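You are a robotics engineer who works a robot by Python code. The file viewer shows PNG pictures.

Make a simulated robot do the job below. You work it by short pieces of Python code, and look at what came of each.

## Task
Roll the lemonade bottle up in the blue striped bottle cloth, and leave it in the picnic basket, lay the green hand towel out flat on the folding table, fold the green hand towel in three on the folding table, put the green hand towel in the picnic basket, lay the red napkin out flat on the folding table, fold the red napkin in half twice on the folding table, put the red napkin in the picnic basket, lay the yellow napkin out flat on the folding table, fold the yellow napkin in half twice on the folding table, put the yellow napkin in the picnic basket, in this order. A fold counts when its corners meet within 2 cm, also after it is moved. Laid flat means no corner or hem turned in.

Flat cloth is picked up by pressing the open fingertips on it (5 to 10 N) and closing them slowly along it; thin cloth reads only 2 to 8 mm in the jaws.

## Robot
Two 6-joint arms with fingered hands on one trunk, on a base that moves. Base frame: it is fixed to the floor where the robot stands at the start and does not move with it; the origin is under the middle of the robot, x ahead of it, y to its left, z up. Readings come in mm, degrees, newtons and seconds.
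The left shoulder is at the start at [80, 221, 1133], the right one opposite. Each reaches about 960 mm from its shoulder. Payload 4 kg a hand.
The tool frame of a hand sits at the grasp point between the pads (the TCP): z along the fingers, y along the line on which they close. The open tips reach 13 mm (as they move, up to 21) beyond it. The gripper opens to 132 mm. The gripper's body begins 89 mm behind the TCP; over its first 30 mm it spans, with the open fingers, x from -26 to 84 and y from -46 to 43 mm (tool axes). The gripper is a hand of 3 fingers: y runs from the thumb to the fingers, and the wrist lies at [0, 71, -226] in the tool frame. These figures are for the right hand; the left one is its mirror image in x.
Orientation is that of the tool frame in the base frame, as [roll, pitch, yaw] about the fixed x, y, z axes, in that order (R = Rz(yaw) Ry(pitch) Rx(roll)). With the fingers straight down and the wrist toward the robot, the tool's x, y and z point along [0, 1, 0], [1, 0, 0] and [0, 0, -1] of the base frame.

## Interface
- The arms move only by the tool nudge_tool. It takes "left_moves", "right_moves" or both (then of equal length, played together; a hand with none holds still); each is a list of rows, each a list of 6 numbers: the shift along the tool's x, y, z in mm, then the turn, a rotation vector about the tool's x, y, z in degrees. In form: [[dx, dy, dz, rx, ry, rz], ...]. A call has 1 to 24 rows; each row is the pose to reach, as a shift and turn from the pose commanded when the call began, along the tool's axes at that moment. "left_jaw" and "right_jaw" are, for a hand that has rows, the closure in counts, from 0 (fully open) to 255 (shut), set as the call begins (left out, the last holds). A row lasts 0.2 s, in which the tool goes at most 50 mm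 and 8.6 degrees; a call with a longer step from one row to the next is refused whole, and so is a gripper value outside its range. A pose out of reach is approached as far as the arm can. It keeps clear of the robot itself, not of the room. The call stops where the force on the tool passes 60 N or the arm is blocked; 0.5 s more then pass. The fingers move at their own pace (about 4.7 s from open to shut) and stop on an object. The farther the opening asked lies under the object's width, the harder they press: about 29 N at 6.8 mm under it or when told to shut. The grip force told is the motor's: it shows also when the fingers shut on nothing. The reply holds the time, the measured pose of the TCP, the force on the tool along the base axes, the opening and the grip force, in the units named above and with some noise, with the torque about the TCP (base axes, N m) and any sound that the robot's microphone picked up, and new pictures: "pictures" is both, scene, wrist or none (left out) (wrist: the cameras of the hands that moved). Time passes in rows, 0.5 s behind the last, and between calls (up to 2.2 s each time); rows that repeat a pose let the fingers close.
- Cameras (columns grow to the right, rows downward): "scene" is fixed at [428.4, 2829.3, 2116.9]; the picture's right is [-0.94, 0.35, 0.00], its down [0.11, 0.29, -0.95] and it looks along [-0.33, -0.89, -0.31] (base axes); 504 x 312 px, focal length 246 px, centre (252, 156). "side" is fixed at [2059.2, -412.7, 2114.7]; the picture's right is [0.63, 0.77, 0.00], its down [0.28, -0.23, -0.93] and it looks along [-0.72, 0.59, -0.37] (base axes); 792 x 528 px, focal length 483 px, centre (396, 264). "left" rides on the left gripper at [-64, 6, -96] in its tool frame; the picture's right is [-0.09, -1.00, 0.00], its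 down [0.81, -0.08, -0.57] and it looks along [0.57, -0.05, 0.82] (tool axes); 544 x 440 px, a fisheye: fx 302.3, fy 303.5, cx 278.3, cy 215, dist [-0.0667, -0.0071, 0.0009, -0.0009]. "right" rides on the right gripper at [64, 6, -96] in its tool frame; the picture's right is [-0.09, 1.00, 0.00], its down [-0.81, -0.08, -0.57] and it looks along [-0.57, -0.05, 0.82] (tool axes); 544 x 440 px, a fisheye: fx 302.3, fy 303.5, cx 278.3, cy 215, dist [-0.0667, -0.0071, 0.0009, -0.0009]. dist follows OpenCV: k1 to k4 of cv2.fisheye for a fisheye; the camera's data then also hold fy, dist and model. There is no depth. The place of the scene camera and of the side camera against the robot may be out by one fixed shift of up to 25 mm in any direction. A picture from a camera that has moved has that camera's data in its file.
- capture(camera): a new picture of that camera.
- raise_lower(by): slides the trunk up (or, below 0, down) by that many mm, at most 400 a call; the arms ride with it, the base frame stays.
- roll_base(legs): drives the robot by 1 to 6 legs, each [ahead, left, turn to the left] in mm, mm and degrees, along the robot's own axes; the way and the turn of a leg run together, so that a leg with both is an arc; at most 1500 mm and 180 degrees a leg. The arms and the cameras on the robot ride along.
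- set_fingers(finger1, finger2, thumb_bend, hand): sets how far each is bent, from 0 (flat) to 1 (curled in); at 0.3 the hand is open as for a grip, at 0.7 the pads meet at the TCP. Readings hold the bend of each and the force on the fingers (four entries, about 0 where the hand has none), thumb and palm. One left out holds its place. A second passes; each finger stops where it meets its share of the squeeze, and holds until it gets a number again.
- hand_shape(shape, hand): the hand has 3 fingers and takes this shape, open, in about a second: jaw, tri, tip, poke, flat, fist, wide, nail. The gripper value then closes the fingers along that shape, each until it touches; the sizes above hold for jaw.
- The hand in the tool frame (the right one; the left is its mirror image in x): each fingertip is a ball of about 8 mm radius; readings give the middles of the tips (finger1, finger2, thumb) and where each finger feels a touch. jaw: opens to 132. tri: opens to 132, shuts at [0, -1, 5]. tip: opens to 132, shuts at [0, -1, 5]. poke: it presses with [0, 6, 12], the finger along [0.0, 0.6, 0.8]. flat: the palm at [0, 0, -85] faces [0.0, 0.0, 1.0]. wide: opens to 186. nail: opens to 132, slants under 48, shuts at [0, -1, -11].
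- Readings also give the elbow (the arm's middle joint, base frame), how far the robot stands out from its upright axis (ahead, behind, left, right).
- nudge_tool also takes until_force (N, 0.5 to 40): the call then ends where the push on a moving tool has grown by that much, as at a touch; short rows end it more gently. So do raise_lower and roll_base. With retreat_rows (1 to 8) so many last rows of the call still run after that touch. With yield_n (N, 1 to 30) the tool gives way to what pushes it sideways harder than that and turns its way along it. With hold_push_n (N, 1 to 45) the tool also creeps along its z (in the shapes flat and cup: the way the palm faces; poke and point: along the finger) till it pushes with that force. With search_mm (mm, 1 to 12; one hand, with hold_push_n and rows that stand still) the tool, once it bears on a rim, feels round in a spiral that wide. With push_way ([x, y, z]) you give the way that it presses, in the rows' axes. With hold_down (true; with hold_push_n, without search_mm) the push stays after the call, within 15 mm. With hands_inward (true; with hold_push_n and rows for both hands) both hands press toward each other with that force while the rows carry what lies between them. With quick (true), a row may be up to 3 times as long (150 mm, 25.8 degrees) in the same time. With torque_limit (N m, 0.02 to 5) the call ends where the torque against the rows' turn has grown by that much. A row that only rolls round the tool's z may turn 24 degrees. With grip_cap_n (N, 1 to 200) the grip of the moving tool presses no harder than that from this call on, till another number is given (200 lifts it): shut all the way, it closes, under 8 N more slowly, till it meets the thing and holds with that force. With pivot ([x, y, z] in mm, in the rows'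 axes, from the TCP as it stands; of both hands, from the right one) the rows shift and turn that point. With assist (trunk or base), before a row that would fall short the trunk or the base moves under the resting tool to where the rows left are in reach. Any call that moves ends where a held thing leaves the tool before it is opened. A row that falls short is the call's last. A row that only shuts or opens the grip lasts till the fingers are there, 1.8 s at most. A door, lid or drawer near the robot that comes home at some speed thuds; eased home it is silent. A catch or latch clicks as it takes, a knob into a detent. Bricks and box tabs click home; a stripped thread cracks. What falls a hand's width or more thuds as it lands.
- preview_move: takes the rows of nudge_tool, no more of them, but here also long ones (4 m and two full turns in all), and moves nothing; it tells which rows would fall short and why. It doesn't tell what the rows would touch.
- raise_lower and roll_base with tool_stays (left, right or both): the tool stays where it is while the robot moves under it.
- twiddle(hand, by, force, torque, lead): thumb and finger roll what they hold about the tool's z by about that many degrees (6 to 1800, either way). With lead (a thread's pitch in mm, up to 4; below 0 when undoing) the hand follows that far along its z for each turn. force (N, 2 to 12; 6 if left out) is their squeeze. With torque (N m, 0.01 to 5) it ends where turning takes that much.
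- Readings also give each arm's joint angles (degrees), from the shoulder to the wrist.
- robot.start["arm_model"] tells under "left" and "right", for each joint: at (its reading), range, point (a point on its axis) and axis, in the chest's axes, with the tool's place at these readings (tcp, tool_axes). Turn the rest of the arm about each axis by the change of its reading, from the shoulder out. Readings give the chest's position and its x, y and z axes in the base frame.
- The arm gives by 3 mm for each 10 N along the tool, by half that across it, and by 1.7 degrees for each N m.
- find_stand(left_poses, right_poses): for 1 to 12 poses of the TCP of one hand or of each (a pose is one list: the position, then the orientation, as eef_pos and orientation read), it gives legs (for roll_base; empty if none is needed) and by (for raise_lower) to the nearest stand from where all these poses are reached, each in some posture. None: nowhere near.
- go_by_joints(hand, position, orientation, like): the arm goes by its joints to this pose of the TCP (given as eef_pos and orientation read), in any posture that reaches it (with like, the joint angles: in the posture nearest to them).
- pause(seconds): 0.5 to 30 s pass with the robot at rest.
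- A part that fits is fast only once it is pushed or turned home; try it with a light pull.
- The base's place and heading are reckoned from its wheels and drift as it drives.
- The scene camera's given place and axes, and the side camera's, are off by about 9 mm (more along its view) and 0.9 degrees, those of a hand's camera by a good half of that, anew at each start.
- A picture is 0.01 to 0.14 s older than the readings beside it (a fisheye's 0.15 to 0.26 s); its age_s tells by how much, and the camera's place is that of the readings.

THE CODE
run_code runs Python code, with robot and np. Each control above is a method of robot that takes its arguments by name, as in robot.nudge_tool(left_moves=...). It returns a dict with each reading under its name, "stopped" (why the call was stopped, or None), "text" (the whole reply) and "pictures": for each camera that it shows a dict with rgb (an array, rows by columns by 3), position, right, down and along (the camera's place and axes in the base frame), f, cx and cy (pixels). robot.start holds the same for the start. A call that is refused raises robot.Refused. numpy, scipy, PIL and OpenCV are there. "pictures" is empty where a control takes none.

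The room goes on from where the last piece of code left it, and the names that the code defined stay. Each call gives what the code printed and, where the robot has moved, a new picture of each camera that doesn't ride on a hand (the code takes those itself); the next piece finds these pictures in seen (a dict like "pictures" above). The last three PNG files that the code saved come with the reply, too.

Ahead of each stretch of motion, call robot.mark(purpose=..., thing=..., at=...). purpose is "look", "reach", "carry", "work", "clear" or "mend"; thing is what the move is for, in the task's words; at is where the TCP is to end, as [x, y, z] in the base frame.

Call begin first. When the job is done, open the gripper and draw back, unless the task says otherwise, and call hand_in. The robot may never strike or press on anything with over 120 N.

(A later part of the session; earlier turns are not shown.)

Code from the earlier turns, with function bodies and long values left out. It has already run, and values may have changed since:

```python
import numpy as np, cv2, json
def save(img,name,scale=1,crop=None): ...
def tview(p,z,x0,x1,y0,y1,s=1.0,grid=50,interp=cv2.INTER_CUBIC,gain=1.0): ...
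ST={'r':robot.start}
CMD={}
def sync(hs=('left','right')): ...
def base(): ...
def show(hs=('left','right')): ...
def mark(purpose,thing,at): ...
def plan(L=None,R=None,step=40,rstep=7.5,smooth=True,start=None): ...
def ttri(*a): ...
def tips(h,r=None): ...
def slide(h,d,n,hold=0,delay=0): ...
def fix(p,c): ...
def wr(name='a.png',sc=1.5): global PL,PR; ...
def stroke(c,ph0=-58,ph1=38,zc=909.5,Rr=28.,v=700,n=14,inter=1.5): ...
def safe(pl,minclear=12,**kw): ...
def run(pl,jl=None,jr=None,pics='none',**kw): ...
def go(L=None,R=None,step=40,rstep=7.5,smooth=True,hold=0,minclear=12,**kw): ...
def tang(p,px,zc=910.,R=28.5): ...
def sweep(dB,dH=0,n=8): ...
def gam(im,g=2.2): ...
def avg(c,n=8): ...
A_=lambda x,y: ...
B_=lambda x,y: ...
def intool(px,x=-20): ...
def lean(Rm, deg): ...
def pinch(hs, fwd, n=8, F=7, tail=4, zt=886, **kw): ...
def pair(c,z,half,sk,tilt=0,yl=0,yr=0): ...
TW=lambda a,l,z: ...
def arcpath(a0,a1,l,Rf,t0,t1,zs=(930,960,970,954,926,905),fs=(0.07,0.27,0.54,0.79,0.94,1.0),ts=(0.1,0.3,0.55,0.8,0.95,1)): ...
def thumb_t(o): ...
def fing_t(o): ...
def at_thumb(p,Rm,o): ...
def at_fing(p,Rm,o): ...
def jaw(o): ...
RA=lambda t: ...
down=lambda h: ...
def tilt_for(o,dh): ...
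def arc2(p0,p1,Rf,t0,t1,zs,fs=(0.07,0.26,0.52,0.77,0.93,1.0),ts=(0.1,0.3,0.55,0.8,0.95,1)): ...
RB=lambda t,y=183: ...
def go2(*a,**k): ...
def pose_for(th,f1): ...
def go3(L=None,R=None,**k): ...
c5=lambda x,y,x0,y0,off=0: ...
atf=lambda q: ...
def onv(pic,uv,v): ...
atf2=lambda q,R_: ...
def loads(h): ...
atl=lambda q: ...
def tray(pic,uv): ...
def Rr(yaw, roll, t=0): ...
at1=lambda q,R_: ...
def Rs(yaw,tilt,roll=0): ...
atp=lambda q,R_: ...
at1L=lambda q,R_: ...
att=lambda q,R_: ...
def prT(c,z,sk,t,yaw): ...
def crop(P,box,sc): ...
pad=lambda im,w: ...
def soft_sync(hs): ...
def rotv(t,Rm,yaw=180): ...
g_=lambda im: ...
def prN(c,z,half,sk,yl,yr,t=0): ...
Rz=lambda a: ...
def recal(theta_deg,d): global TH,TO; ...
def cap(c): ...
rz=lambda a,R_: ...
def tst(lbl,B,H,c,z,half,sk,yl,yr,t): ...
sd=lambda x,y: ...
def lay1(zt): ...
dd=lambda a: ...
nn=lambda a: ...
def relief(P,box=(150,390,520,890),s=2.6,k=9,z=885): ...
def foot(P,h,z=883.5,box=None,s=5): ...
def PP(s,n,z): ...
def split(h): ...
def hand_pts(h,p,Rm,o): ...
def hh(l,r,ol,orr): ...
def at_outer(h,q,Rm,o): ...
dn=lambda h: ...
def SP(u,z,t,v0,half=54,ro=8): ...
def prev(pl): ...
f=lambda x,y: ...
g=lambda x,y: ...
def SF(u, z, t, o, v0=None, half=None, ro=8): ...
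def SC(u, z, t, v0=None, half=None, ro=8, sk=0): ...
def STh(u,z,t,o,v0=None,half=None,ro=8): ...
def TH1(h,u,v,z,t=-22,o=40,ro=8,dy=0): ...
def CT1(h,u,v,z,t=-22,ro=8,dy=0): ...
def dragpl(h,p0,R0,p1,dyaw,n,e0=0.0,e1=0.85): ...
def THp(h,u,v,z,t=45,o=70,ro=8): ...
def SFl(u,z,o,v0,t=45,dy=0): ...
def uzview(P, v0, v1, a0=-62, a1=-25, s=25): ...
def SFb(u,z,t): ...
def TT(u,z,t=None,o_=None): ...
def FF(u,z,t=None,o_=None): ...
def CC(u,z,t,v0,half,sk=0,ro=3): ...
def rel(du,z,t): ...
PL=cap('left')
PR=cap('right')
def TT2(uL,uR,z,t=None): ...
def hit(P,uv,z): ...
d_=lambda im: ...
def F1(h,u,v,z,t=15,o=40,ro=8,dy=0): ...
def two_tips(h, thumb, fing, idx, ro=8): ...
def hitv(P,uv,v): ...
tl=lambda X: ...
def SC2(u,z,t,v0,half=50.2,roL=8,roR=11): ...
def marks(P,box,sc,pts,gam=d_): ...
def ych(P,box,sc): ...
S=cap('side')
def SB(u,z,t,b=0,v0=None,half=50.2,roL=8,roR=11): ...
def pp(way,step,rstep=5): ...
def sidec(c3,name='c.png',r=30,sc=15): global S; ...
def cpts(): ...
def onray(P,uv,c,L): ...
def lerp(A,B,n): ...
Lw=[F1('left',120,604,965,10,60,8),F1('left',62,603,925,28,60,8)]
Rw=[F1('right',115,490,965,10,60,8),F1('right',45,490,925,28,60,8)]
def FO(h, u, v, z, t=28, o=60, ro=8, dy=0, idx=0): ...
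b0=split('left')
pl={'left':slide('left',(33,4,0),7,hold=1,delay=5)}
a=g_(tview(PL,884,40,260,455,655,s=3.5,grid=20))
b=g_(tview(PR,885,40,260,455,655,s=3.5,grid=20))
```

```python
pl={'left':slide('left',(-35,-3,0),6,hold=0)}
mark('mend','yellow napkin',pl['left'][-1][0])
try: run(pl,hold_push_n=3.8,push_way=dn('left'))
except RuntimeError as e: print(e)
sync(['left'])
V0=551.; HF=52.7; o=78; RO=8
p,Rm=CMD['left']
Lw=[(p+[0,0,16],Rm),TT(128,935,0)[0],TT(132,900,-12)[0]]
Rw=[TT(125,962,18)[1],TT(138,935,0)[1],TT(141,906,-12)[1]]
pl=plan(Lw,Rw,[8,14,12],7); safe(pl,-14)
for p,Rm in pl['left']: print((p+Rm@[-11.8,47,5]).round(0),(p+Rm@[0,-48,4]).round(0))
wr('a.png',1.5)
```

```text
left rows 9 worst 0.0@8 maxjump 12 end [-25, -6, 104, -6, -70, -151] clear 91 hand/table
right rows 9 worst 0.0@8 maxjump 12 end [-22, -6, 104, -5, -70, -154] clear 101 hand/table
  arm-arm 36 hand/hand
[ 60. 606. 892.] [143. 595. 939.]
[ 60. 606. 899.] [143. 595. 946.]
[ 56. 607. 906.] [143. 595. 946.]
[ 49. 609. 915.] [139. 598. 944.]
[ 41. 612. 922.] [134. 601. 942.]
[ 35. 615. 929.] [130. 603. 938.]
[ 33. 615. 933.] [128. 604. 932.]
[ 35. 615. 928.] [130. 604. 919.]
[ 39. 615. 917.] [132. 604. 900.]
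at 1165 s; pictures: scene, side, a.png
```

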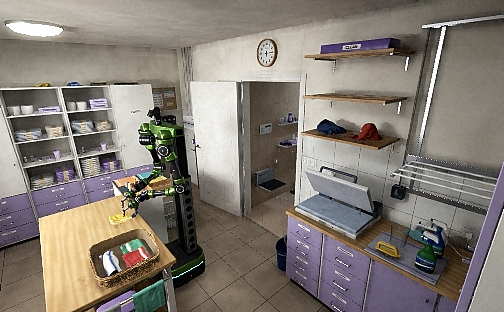

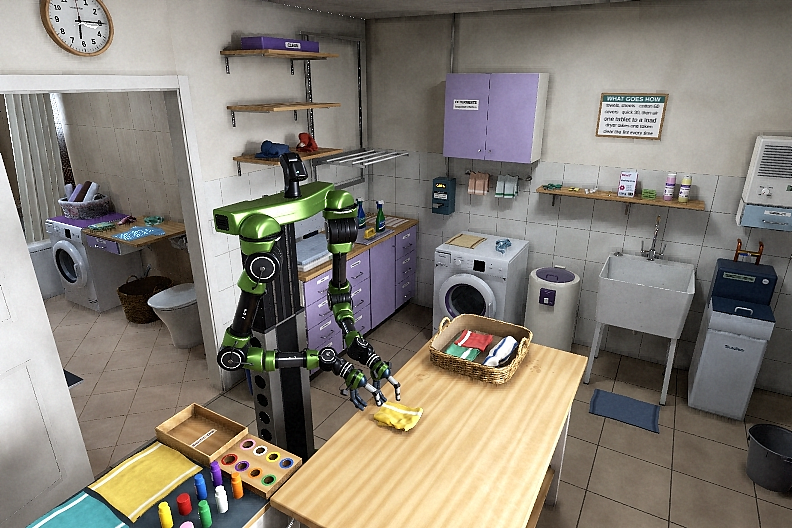

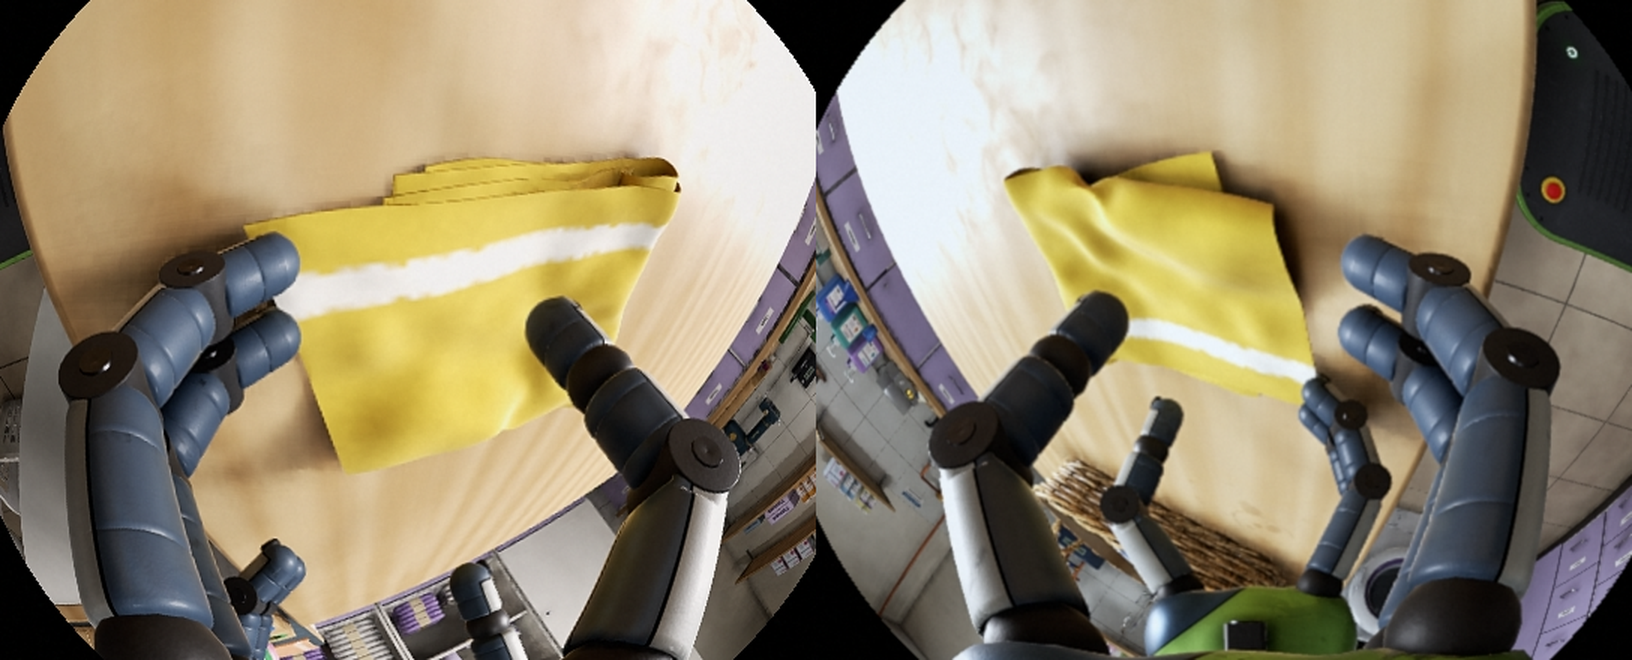

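```python
VL,VR,ROL,ROR=598.,499.5,9,11
def T2(uL,uR,zL,zR,t,o_=78): return TH1('left',uL,VL,zL,t,o_,ROL),TH1('right',uR,VR,zR,t,o_,ROR)
def F2(uL,uR,zL,zR,t,o_=78,tR=None): return F1('left',uL,VL,zL,t,o_,ROL),F1('right',uR,VR,zR,t if tR is None else tR,o_,ROR)
p,Rm=CMD['left']
mark('mend','yellow napkin',T2(131,141,890,890,-12)[0][0])
run({'left':[(p+[0,0,8],Rm),(p+[1,0,18],Rm)]})
pl=pp([T2(130,138,935,940,0),T2(131,141,905,908,-12),T2(131,141,897,899,-12)],[16,13,5],7); safe(pl,-14)
pl={'left':pl['left']+[T2(131,141,z,z,-12)[0] for z in (892.5,889.7,888.8,888.8)],'right':pl['right']+[T2(131,141,z,z,-12)[1] for z in (894,891.5,890.3,890.3)]}
run(pl,jl=jaw(78),jr=jaw(78)); show(); print(tips('left')[2].round(1),tips('right')[2].round(1),split('left'),split('right')); wr('a.png',1.5)
```

```text
left rows 8 worst 0.0@7 maxjump 15 end [-25, -6, 103, -6, -69, -150] clear 92 hand/table
right rows 8 worst 0.0@7 maxjump 17 end [-20, -6, 104, -2, -68, -155] clear 93 hand/table
  arm-arm 42 hand/hand
left p [ 86.3 598.9 904.6] z [-0.2, -0.16, -0.97] yaw 180 F [-1.4  1.7  6.3] open 74.9 grip 0.0 ff [0.0, 0.0, 0.0, 0.0, 0.0, 0.0] q [-25, -6, 103, -6, -67, -150]
right p [ 96.4 498.8 905.4] z [-0.2, 0.19, -0.96] yaw -180 F [ 0.3 -0.3  2.7] open 77.0 grip 0.0 ff [0.0, 0.1, 0.1, 0.1, 0.0, 0.1] q [-20, -7, 103, -2, -66, -155]
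  >> ["left joints allow a turn about the tool's z of: [10.0, -80.0]", "right joints allow a turn about the tool's z of: [90.0, -10.0]", 'stops so far: 1']
[130.8 599.  891.4] [142.4 499.6 892.3] {'N': 6.1, 'Nf': -2.3, 'Nt': 8.4, 'Mt': [0.454, 0.146, -0.053], 'Ft': [-0.8, 2.6, -6.1]} {'N': 2.7, 'Nf': 1.3, 'Nt': 1.4, 'Mt': [-0.0, 0.014, -0.049], 'Ft': [-0.2, 0.3, -2.7]}
at 1168 s; pictures: scene, side, a.png
```

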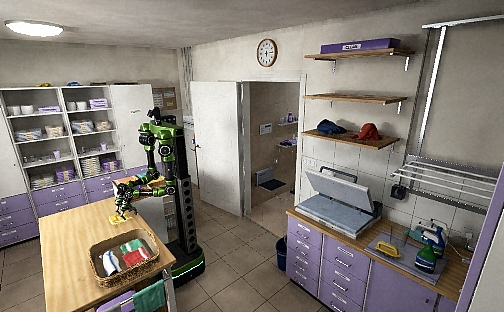

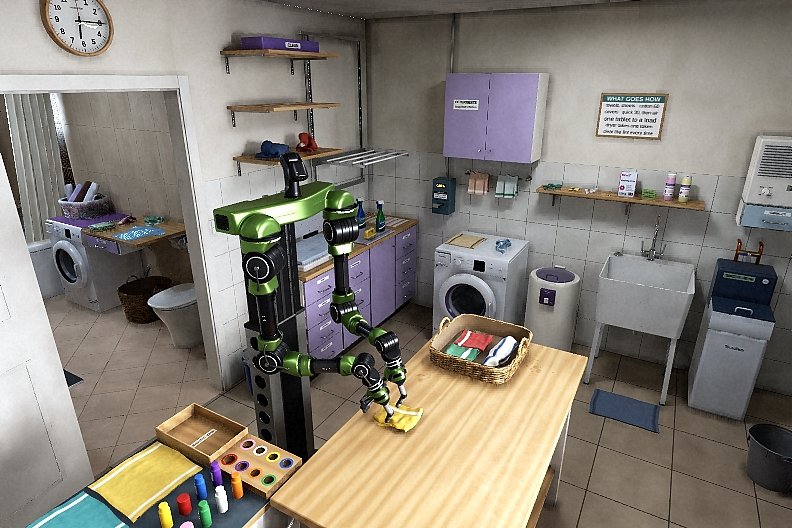

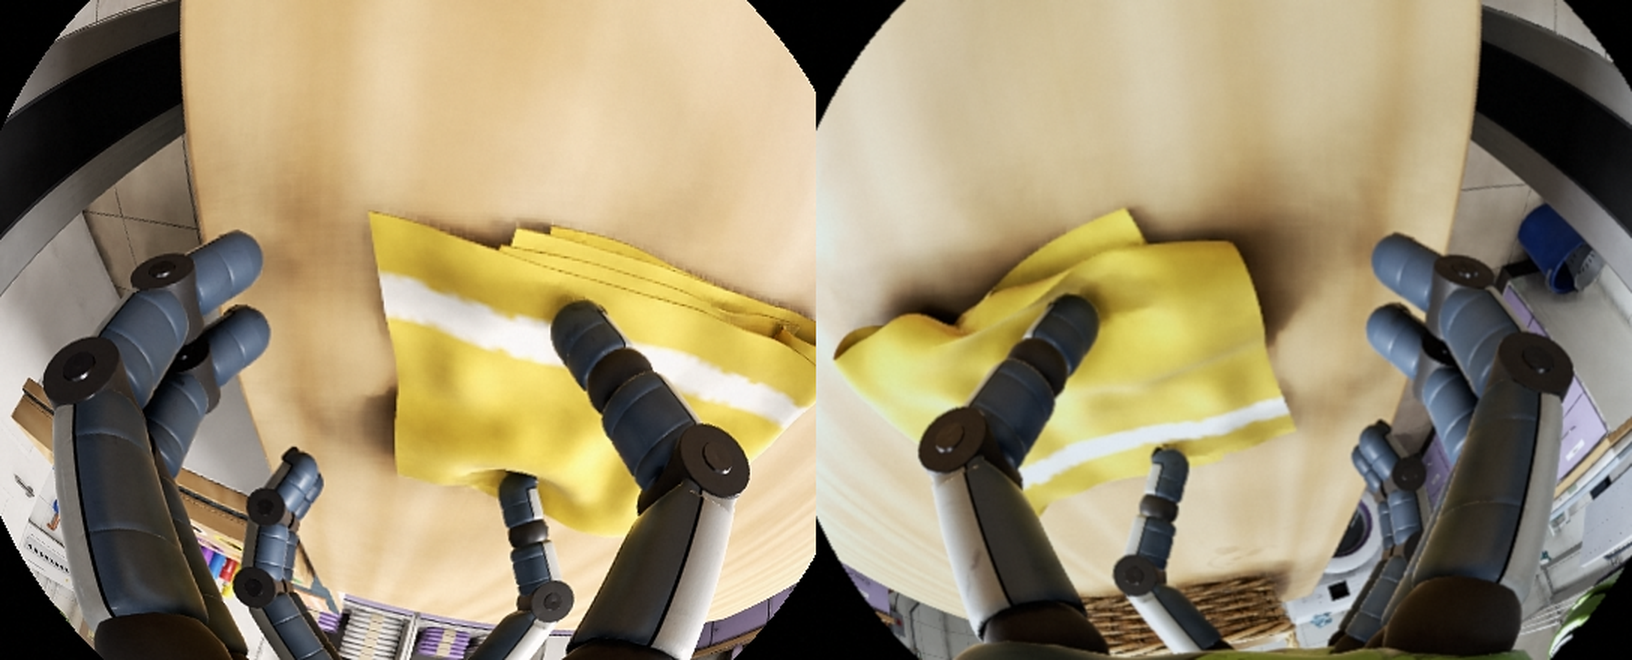

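```python
way=[(131,-12),(120,-11.5),(108,-10),(96,-6),(86,-1),(80,4),(75,9),(71,14),(67.5,19),(64,24),(60.5,29),(57,34),(53,39),(49,44),(44,49),(37,53),(29,56),(20,58),(13,58),(10,58)]
P=[]
for i,(u,t) in enumerate(way):
    off=9*max(0,1-i/4); zl=np.interp(t,[-12,14,58],[889.3,888.9,888.7]); zr=np.interp(t,[-12,14,58],[890,889.6,888.8])
    P.append(T2(u-off,u,zl,zr,t))
pl={'left':[p[0] for p in P],'right':[p[1] for p in P]}; safe(pl,-30)
mark('mend','yellow napkin',pl['left'][-1][0])
run(pl); show(); print(tips('left').round(1),tips('right').round(1)); wr('a.png',1.5)
save(np.hstack([g_(crop(PL,(235,100,435,400),3)),g_(crop(PR,(110,100,310,400),3))]),'b.png'); sidec((30,550,890),r=32,sc=14)
```

```text
left rows 20 worst 0.0@4 maxjump 12 end [-89, -21, 72, -101, -89, -46] clear 37 hand/table
right rows 20 worst 0.0@0 maxjump 15 end [-89, -24, 74, -103, -88, -43] clear 36 hand/table
  arm-arm 44 hand/hand
left p [-18.5 598.4 851.4] z [0.84, -0.15, -0.52] yaw -180 F [2.4 0.  7.2] open 77.2 grip 0.0 ff [0.0, 0.1, 0.0, 0.0, 0.1, 0.0] q [-90, -21, 72, -101, -90, -46]
right p [-17.9 498.  851.3] z [0.84, 0.19, -0.52] yaw -180 F [ 1.5 -1.6  1.4] open 79.3 grip 0.0 ff [0.1, 0.0, 0.1, 0.0, 0.1, 0.0] q [-89, -24, 74, -103, -88, -43]
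  >> ["left joints allow a turn about the tool's z of: [90.0, -240.0]", "right joints allow a turn about the tool's z of: [240.0, -60.0]", 'stops so far: 1']
[[-37.5 609.3 807.9]
 [-40.7 585.3 810.6]
 [ 10.4 598.  889.9]] [[-35.7 487.7 806.9]
 [-40.3 510.6 809.9]
 [ 12.9 498.9 890.2]]
at 1173 s; pictures: scene, side, a.png, b.png, c.png
```

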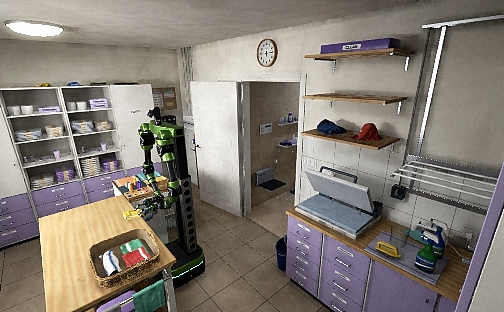

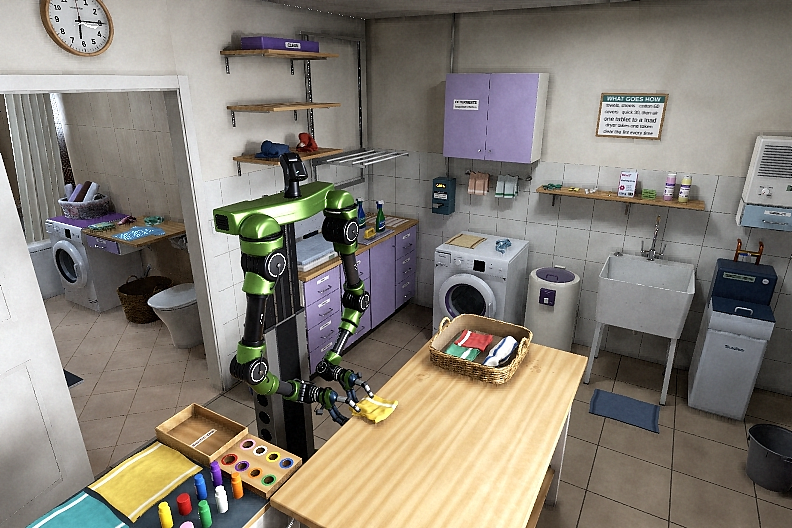

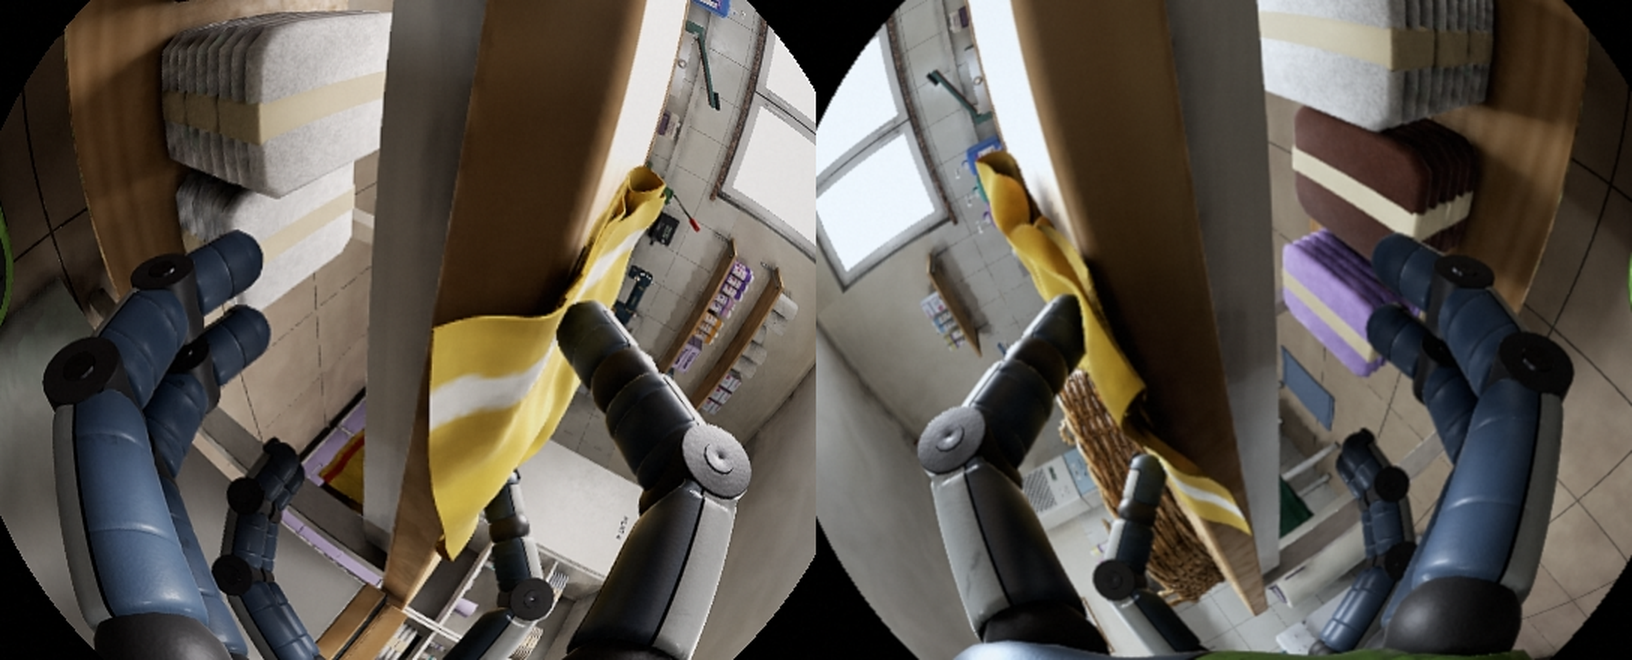

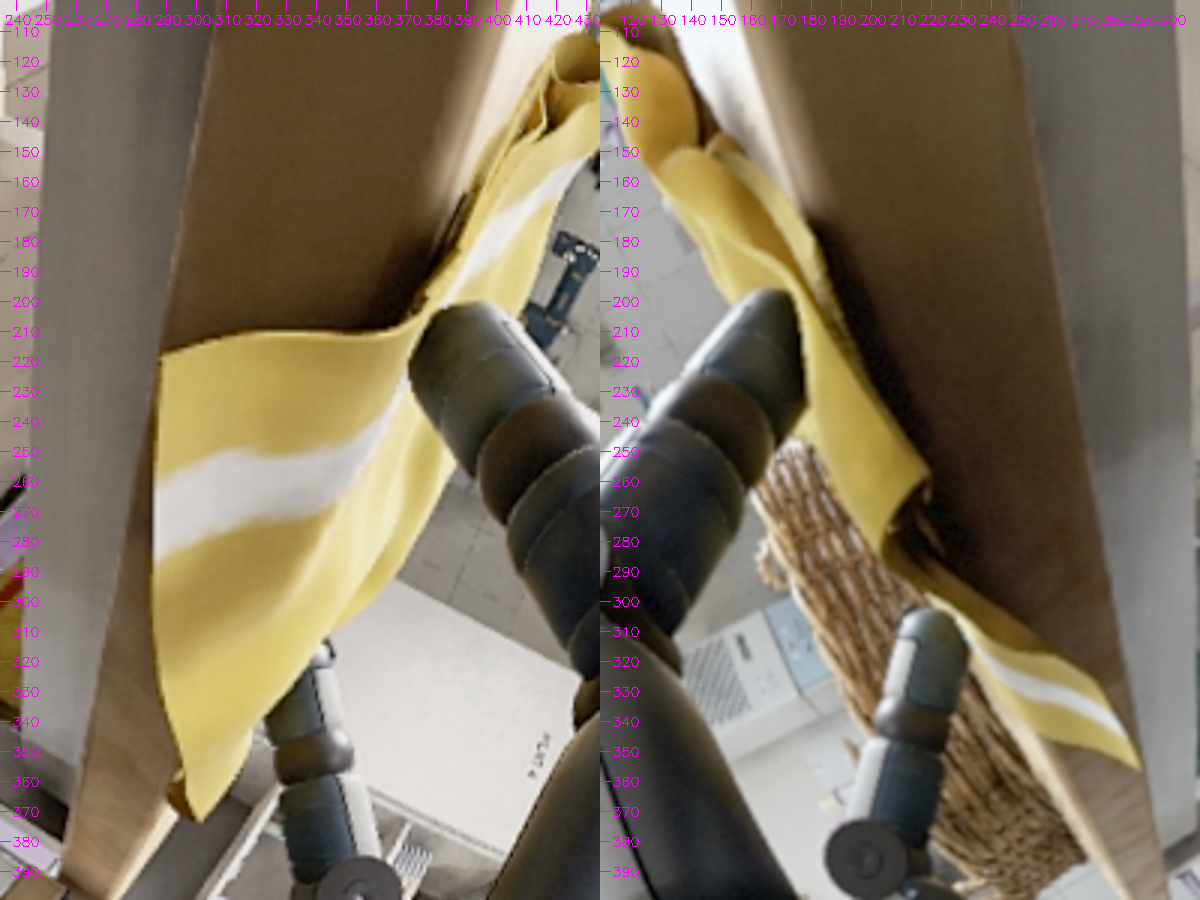

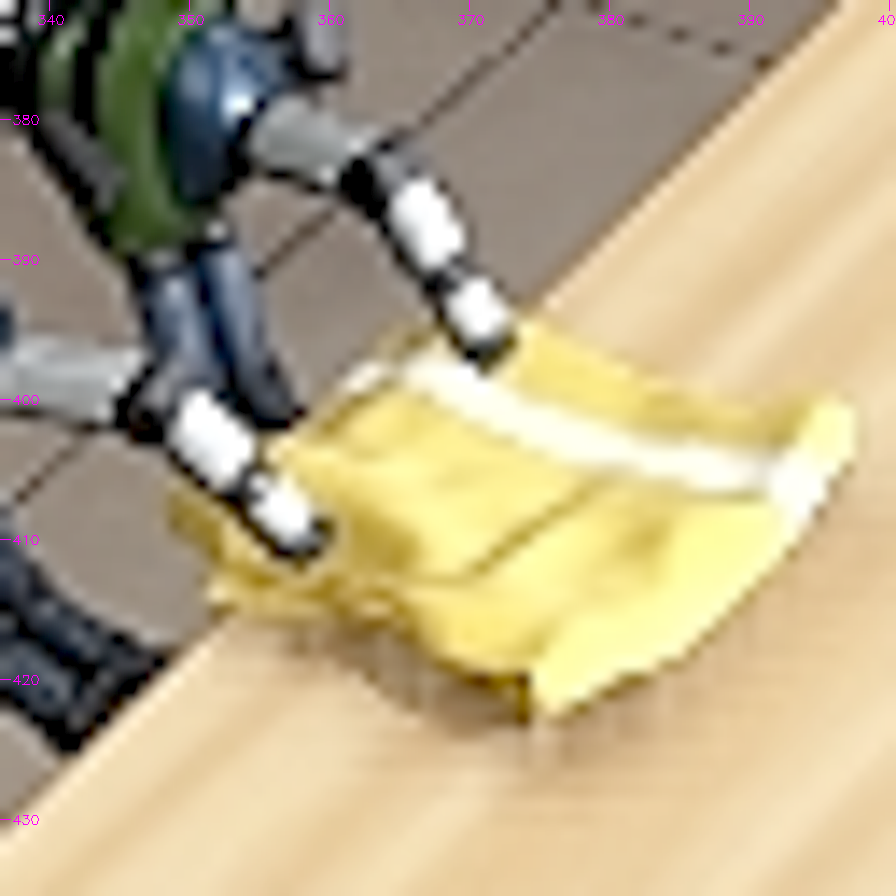

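```python
print('hem',ttri((PL,f(433,327)),(PR,g(1249,534))))
print('fold',ttri((PL,(301,373.5)),(PR,(219.5,257))), ttri((PL,(290.5,364)),(PR,(219,263))), ttri((PL,(296,352)),(PR,(203,283))))
print('hem profile',[hitv(PL,q,613) for q in [(288,218),(310,212),(340,211),(365,209),(377,201)]])
print('lower fold corner',[hitv(PR,(187,203),v) for v in (470,474)], ttri((PR,(187,203)),(S,(351.5,414.5))))
```

```text
hem (array([-36.8, 618.1, 866.2]), array([0.5, 0.5]))
fold (array([-30.8, 490.2, 887.2]), array([5.7, 5.7])) (array([-29.7, 494.6, 883. ]), array([0.8, 0.8])) (array([-25.4, 507.2, 886.7]), array([3.9, 3.9]))
hem profile [array([-32.3, 613. , 863.6]), array([-25.4, 613. , 867.7]), array([-18.4, 613. , 875.4]), array([-11.4, 613. , 882.2]), array([ -4. , 613. , 884.5])]
lower fold corner [array([-23.1, 470. , 883.7]), array([-18.4, 474. , 883.3])] (array([ -6.7, 479.8, 878.6]), array([4.9, 4.9]))
at 1173 s; pictures: none, as the robot has not moved
```

```python
pre=[F2(-38,-38,815,815,58),F2(-33,-33,820,821,58)]
seq=[(-26,-27,833,834,63),(-21,-23,838,839,57.6),(-18,-21,843,844,52),(-17,-20,848,849,46.4),(-17,-20,853,853.5,40.8),(-17.5,-20,858,858,35.2),(-18.5,-20,863,862.5,29.6),(-20,-20,868,867,24),(-22,-20,873,871,18.4),(-24,-20,877,875,12.8),(-25,-20,880,878,7.2),(-25,-20,882,879.5,3)]
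seq+=[seq[-1]]*3
P=[F2(*s[:4],np.interp(i,[0,11],[57,52]),s[4],np.interp(i,[0,11],[57,56])) for i,s in enumerate(seq)]
pl1={'left':[p[0] for p in pre],'right':[p[1] for p in pre]}; pl2={'left':[p[0] for p in P],'right':[p[1] for p in P]}
safe({h:pl1[h]+pl2[h] for h in pl1},-30)
mark('mend','yellow napkin',P[-1][0][0])
run(pl1)
try: run(pl2,jl=255,jr=255,grip_cap_n=14)
except RuntimeError as e: print(e)
show(); print(tips('left').round(1),tips('right').round(1)); wr('a.png',1.5)
save(np.hstack([g_(crop(PL,(230,90,430,380),3)),g_(crop(PR,(125,90,325,380),3))]),'b.png')
```

```text
left rows 17 worst 0.0@5 maxjump 3 end [-88, -28, 90, -96, -83, -56] clear 60 hand/table
right rows 17 worst 0.0@4 maxjump 3 end [-88, -29, 87, -101, -84, -50] clear 62 hand/table
  arm-arm 44 hand/hand
left p [-23.7 599.  891.7] z [0.78, -0.16, -0.6] yaw -180 F [ 1.3 -0.6  1.5] open 0.0 grip 12.5 ff [0.0, 0.1, 0.0, 0.0, 0.0, 0.1] q [-89, -28, 90, -96, -84, -56]
right p [-18.9 498.3 889.9] z [0.82, 0.19, -0.55] yaw -180 F [ 1.1 -0.4 -1.6] open 0.0 grip 13.8 ff [0.1, 0.0, 0.1, 0.1, 0.0, 0.0] q [-88, -29, 87, -101, -85, -50]
  >> ["left joints allow a turn about the tool's z of: [80.0, -260.0]", "right joints allow a turn about the tool's z of: [260.0, -60.0]", 'stops so far: 1']
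[[-20.1 609.5 882.1]
 [-22.7 586.  884.7]
 [-13.6 598.4 893.8]] [[-14.3 487.8 880.2]
 [-19.2 511.2 881.8]
 [-11.3 499.5 890.8]]
at 1178 s; pictures: scene, side, a.png, b.png
```

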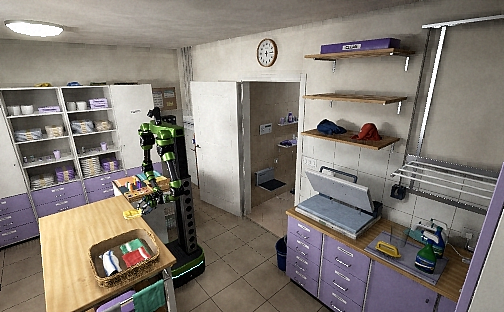

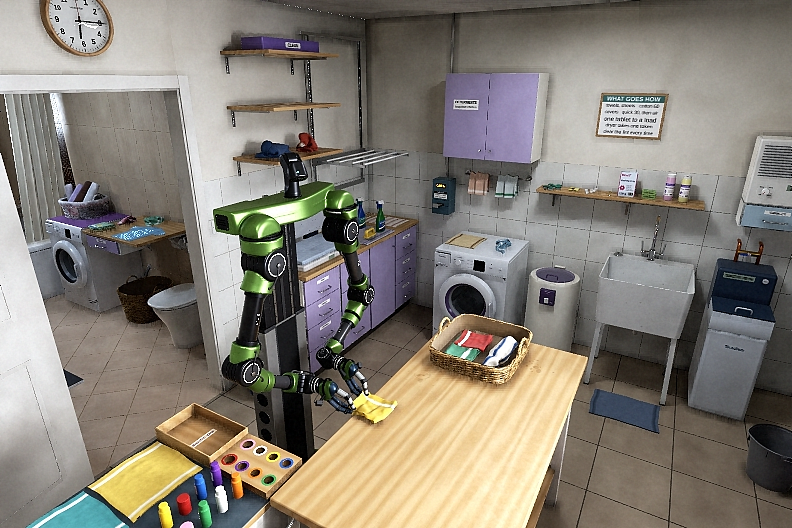

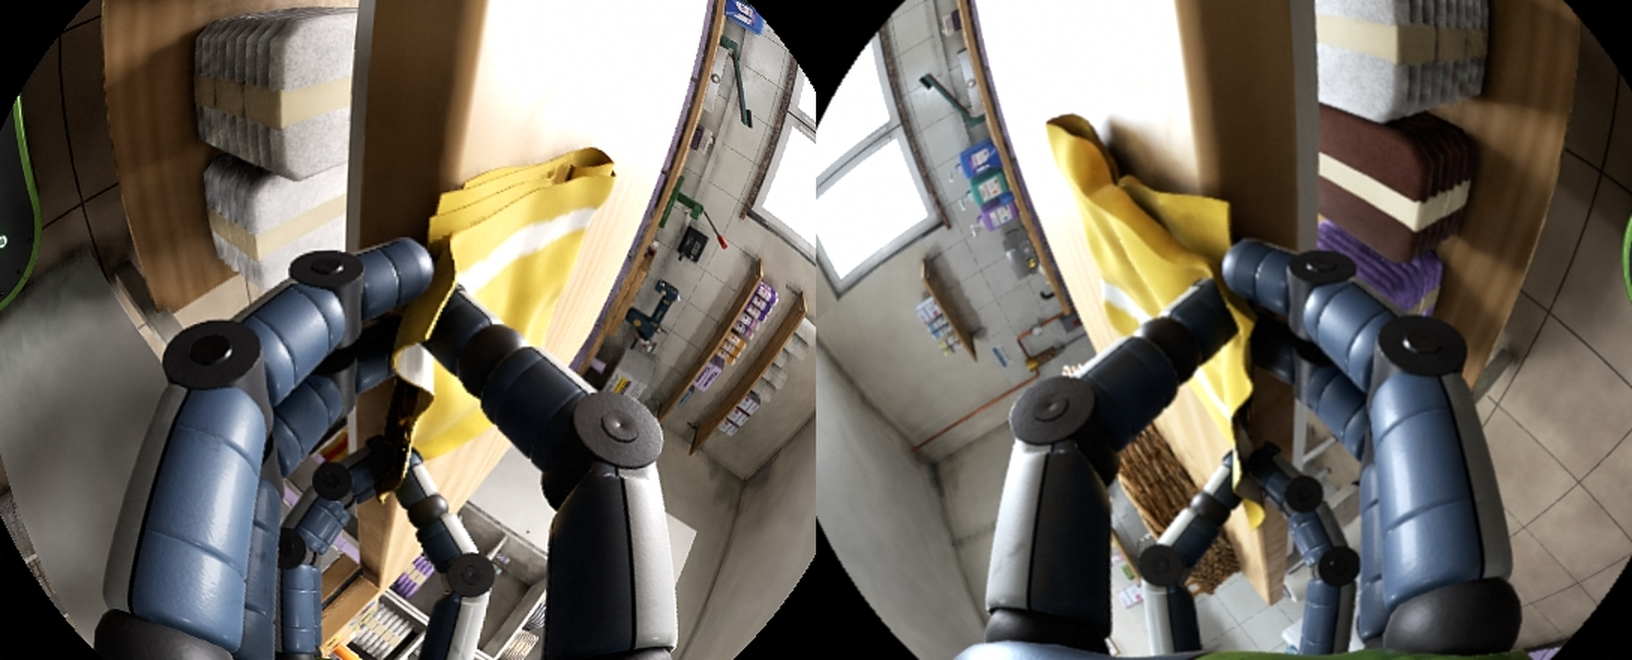

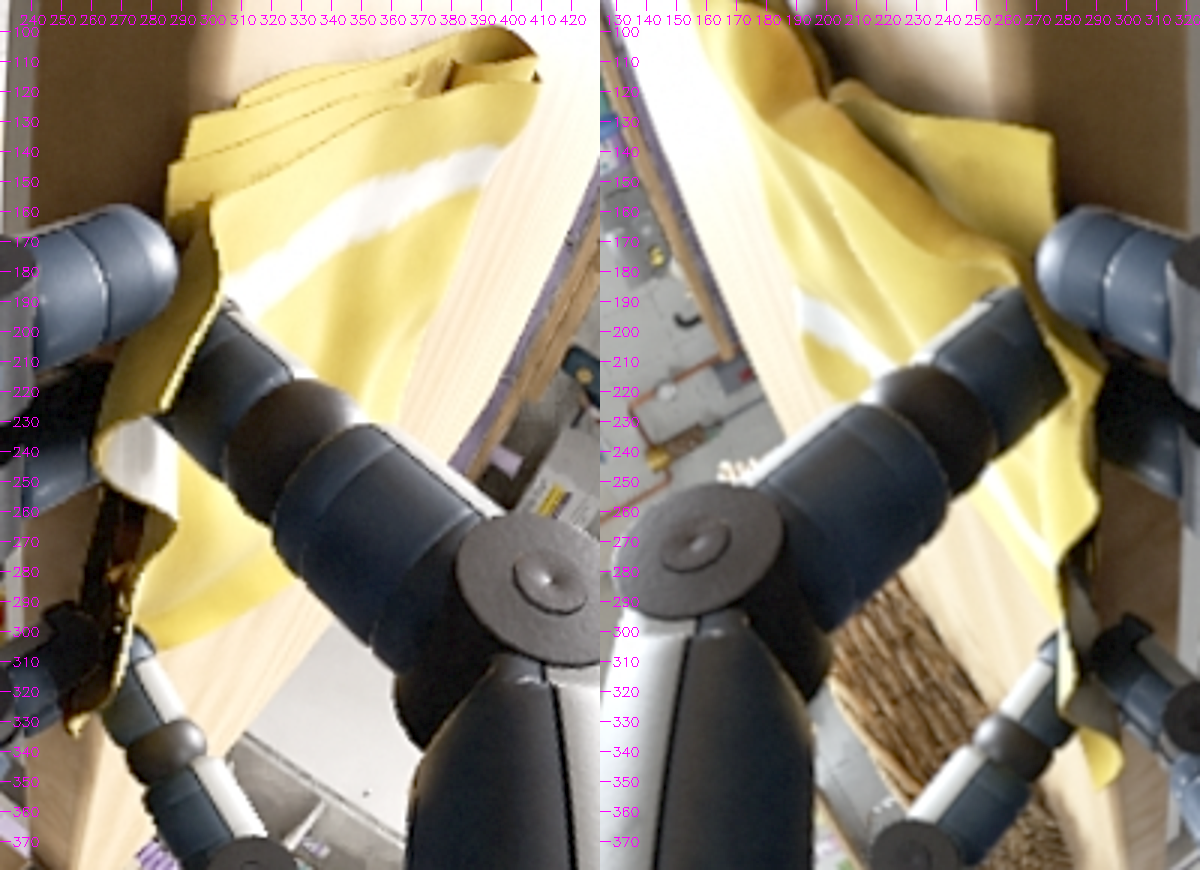

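```python
import inspect
show(); print(cpts(), base())
wr('a.png',1.5); sidec((40,550,890),'c.png',r=45,sc=10)
```

```text
left p [-23.7 599.  891.7] z [0.78, -0.16, -0.6] yaw -180 F [ 1.3 -0.6  1.5] open 0.0 grip 12.5 ff [0.0, 0.1, 0.0, 0.0, 0.0, 0.1] q [-89, -28, 90, -96, -84, -56]
right p [-18.9 498.3 889.9] z [0.82, 0.19, -0.55] yaw -180 F [ 1.1 -0.4 -1.6] open 0.0 grip 13.8 ff [0.1, 0.0, 0.1, 0.1, 0.0, 0.0] q [-88, -29, 87, -101, -85, -50]
  >> ["left joints allow a turn about the tool's z of: [80.0, -260.0]", "right joints allow a turn about the tool's z of: [260.0, -60.0]", 'stops so far: 1']
[array([-19.8, 598.2, 888.7]), array([-14.8, 499.3, 887.2])] (np.float64(-326.1766628435889), np.float64(553.392562035119), np.float64(-0.13000000000000256))
at 1178 s; pictures: a.png, c.png
```

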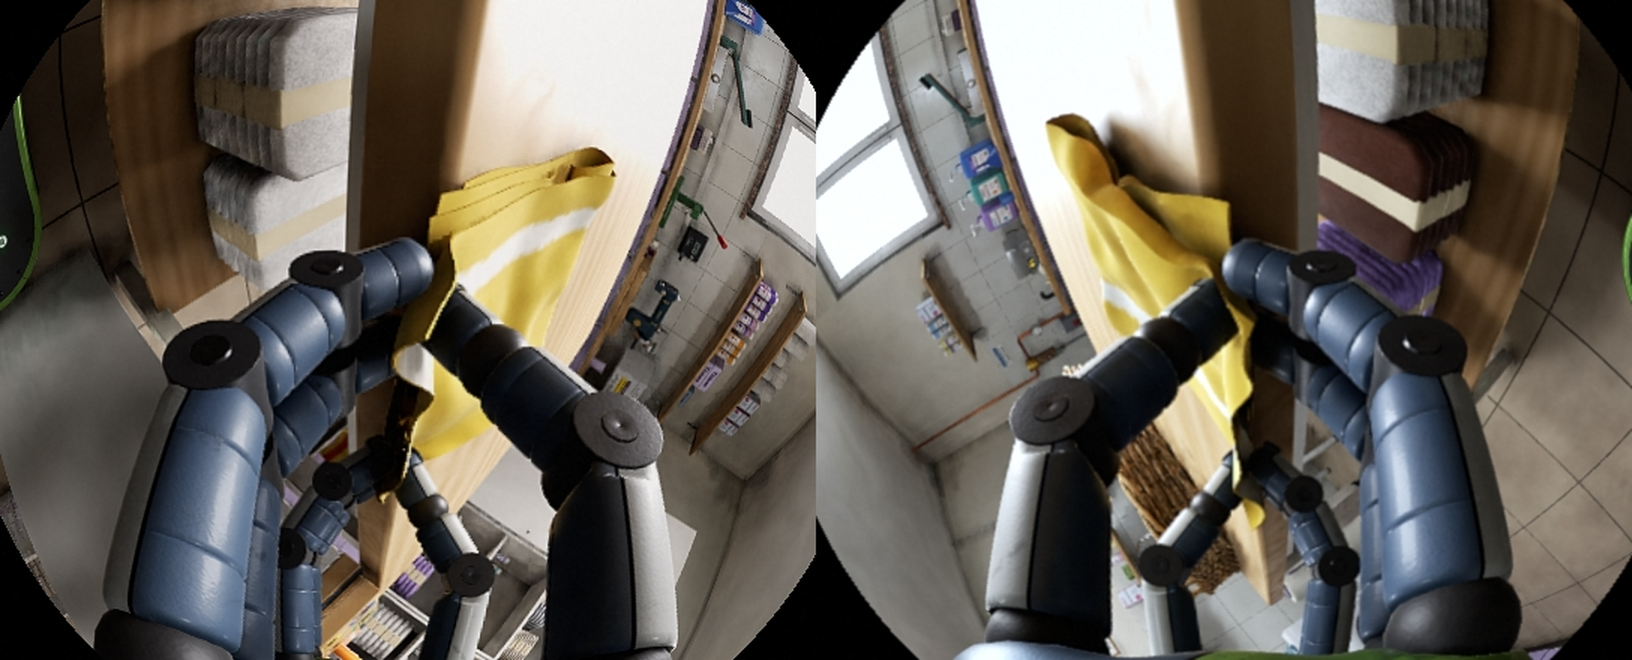

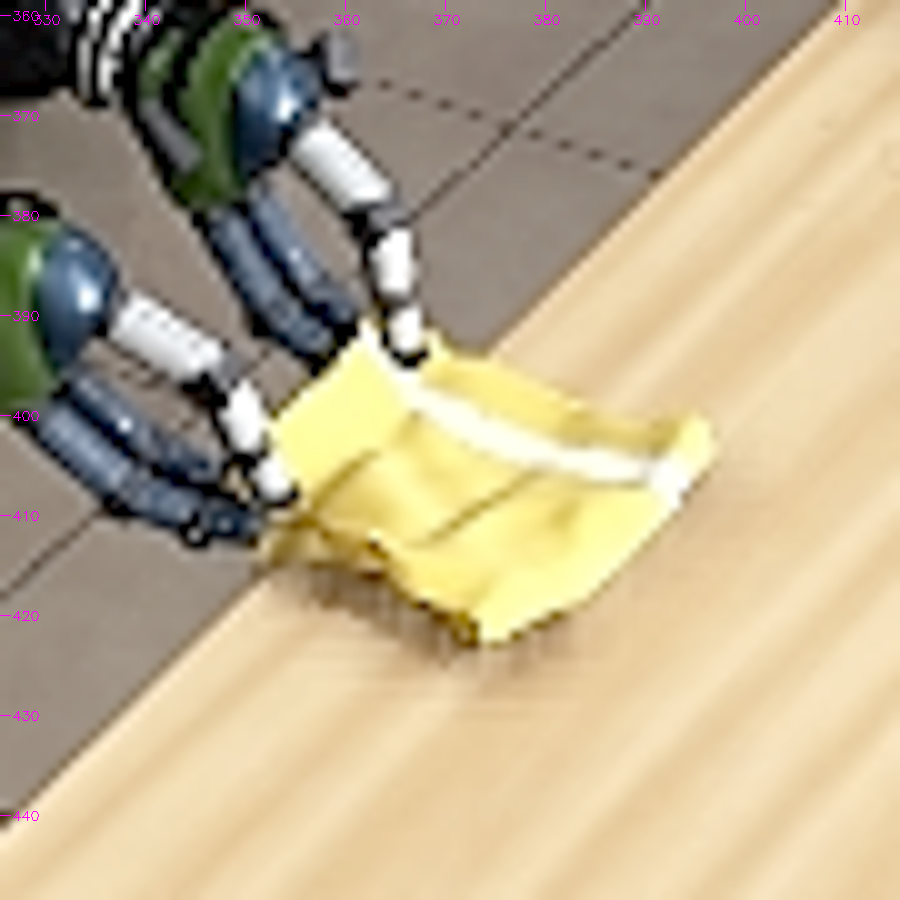

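```python
def S3(u,z,t,du=0,vl=598.2,vr=499.3,roL=9,roR=11,dt=0):
    out=[]
    for sg,ro,vv,uu,tt in((1,roL,vl,u,t),(-1,roR,vr,u+du,t+dt)):
        Rm=rotv(tt,Rr(180,-sg*ro)); out.append((np.array([uu,vv,z],float)-Rm@[0,0,5.],Rm))
    return out
way=[S3(-14,910,48,4,dt=3),S3(0,938,41,3,dt=2),S3(35,975,30,2),S3(85,998,18),S3(140,1002,5),S3(190,982,-8),S3(230,948,-20),S3(262,910,-29)]
pl=pp(way,22,5); print(len(pl['left']))
try: safe(pl,-30)
except Exception as e: print(e)
prev(pl)
```

```text
18
left rows 18 worst 0.0@13 maxjump 15 end [-15, 34, 48, 4, -70, -161] clear 84 hand/table
right rows 18 worst 0.0@13 maxjump 18 end [-12, 33, 50, 6, -70, -163] clear 83 hand/table
  arm-arm 45 hand/hand
every row is in reach
left fingertips at the last pose, as now bent (base frame): [[942.0, 698.0, 908.0], [952.0, 677.0, 912.0], [956.0, 691.0, 906.0]]
right fingertips at the last pose, as now bent (base frame): [[990.0, 585.0, 910.0], [981.0, 607.0, 915.0], [995.0, 601.0, 908.0]]
at 1178 s; pictures: scene, side
```

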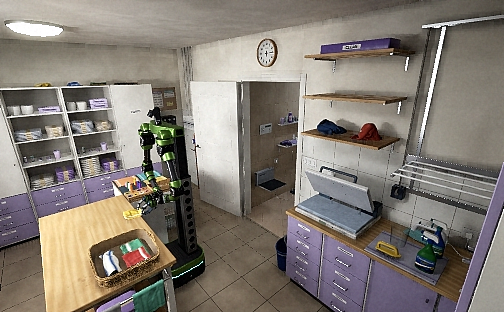

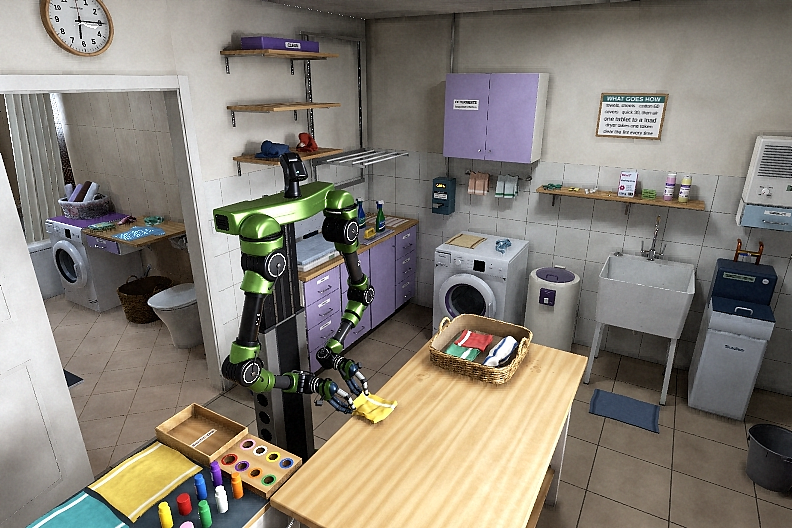

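```python
mark('mend','yellow napkin',(262,549,910))
A={h:pl[h][:6] for h in pl}; B={h:pl[h][6:] for h in pl}
run(A); show(); print(cpts())
wr('a.png',1.5); sidec((60,550,920),'c.png',r=45,sc=10)
```

```text
left p [ 43.2 599.2 986.2] z [0.45, -0.16, -0.88] yaw -180 F [ 0.7 -0.7  1.3] open 0.0 grip 13.5 ff [0.0, 0.1, 0.0, 0.0, 0.1, 0.0] q [-49, -30, 123, -56, -48, -108]
right p [ 45.6 499.  986.9] z [0.45, 0.19, -0.87] yaw -180 F [ 0.   0.1 -2. ] open 0.0 grip 14.0 ff [0.1, 0.1, 0.0, 0.1, 0.0, 0.0] q [-43, -33, 124, -52, -40, -111]
  >> ["left joints allow a turn about the tool's z of: [20.0, -100.0]", "right joints allow a turn about the tool's z of: [110.0, -10.0]", 'stops so far: 1']
[array([ 45.4, 598.4, 981.8]), array([ 47.9, 500. , 982.5])]
at 1180 s; pictures: scene, side, a.png, c.png
```

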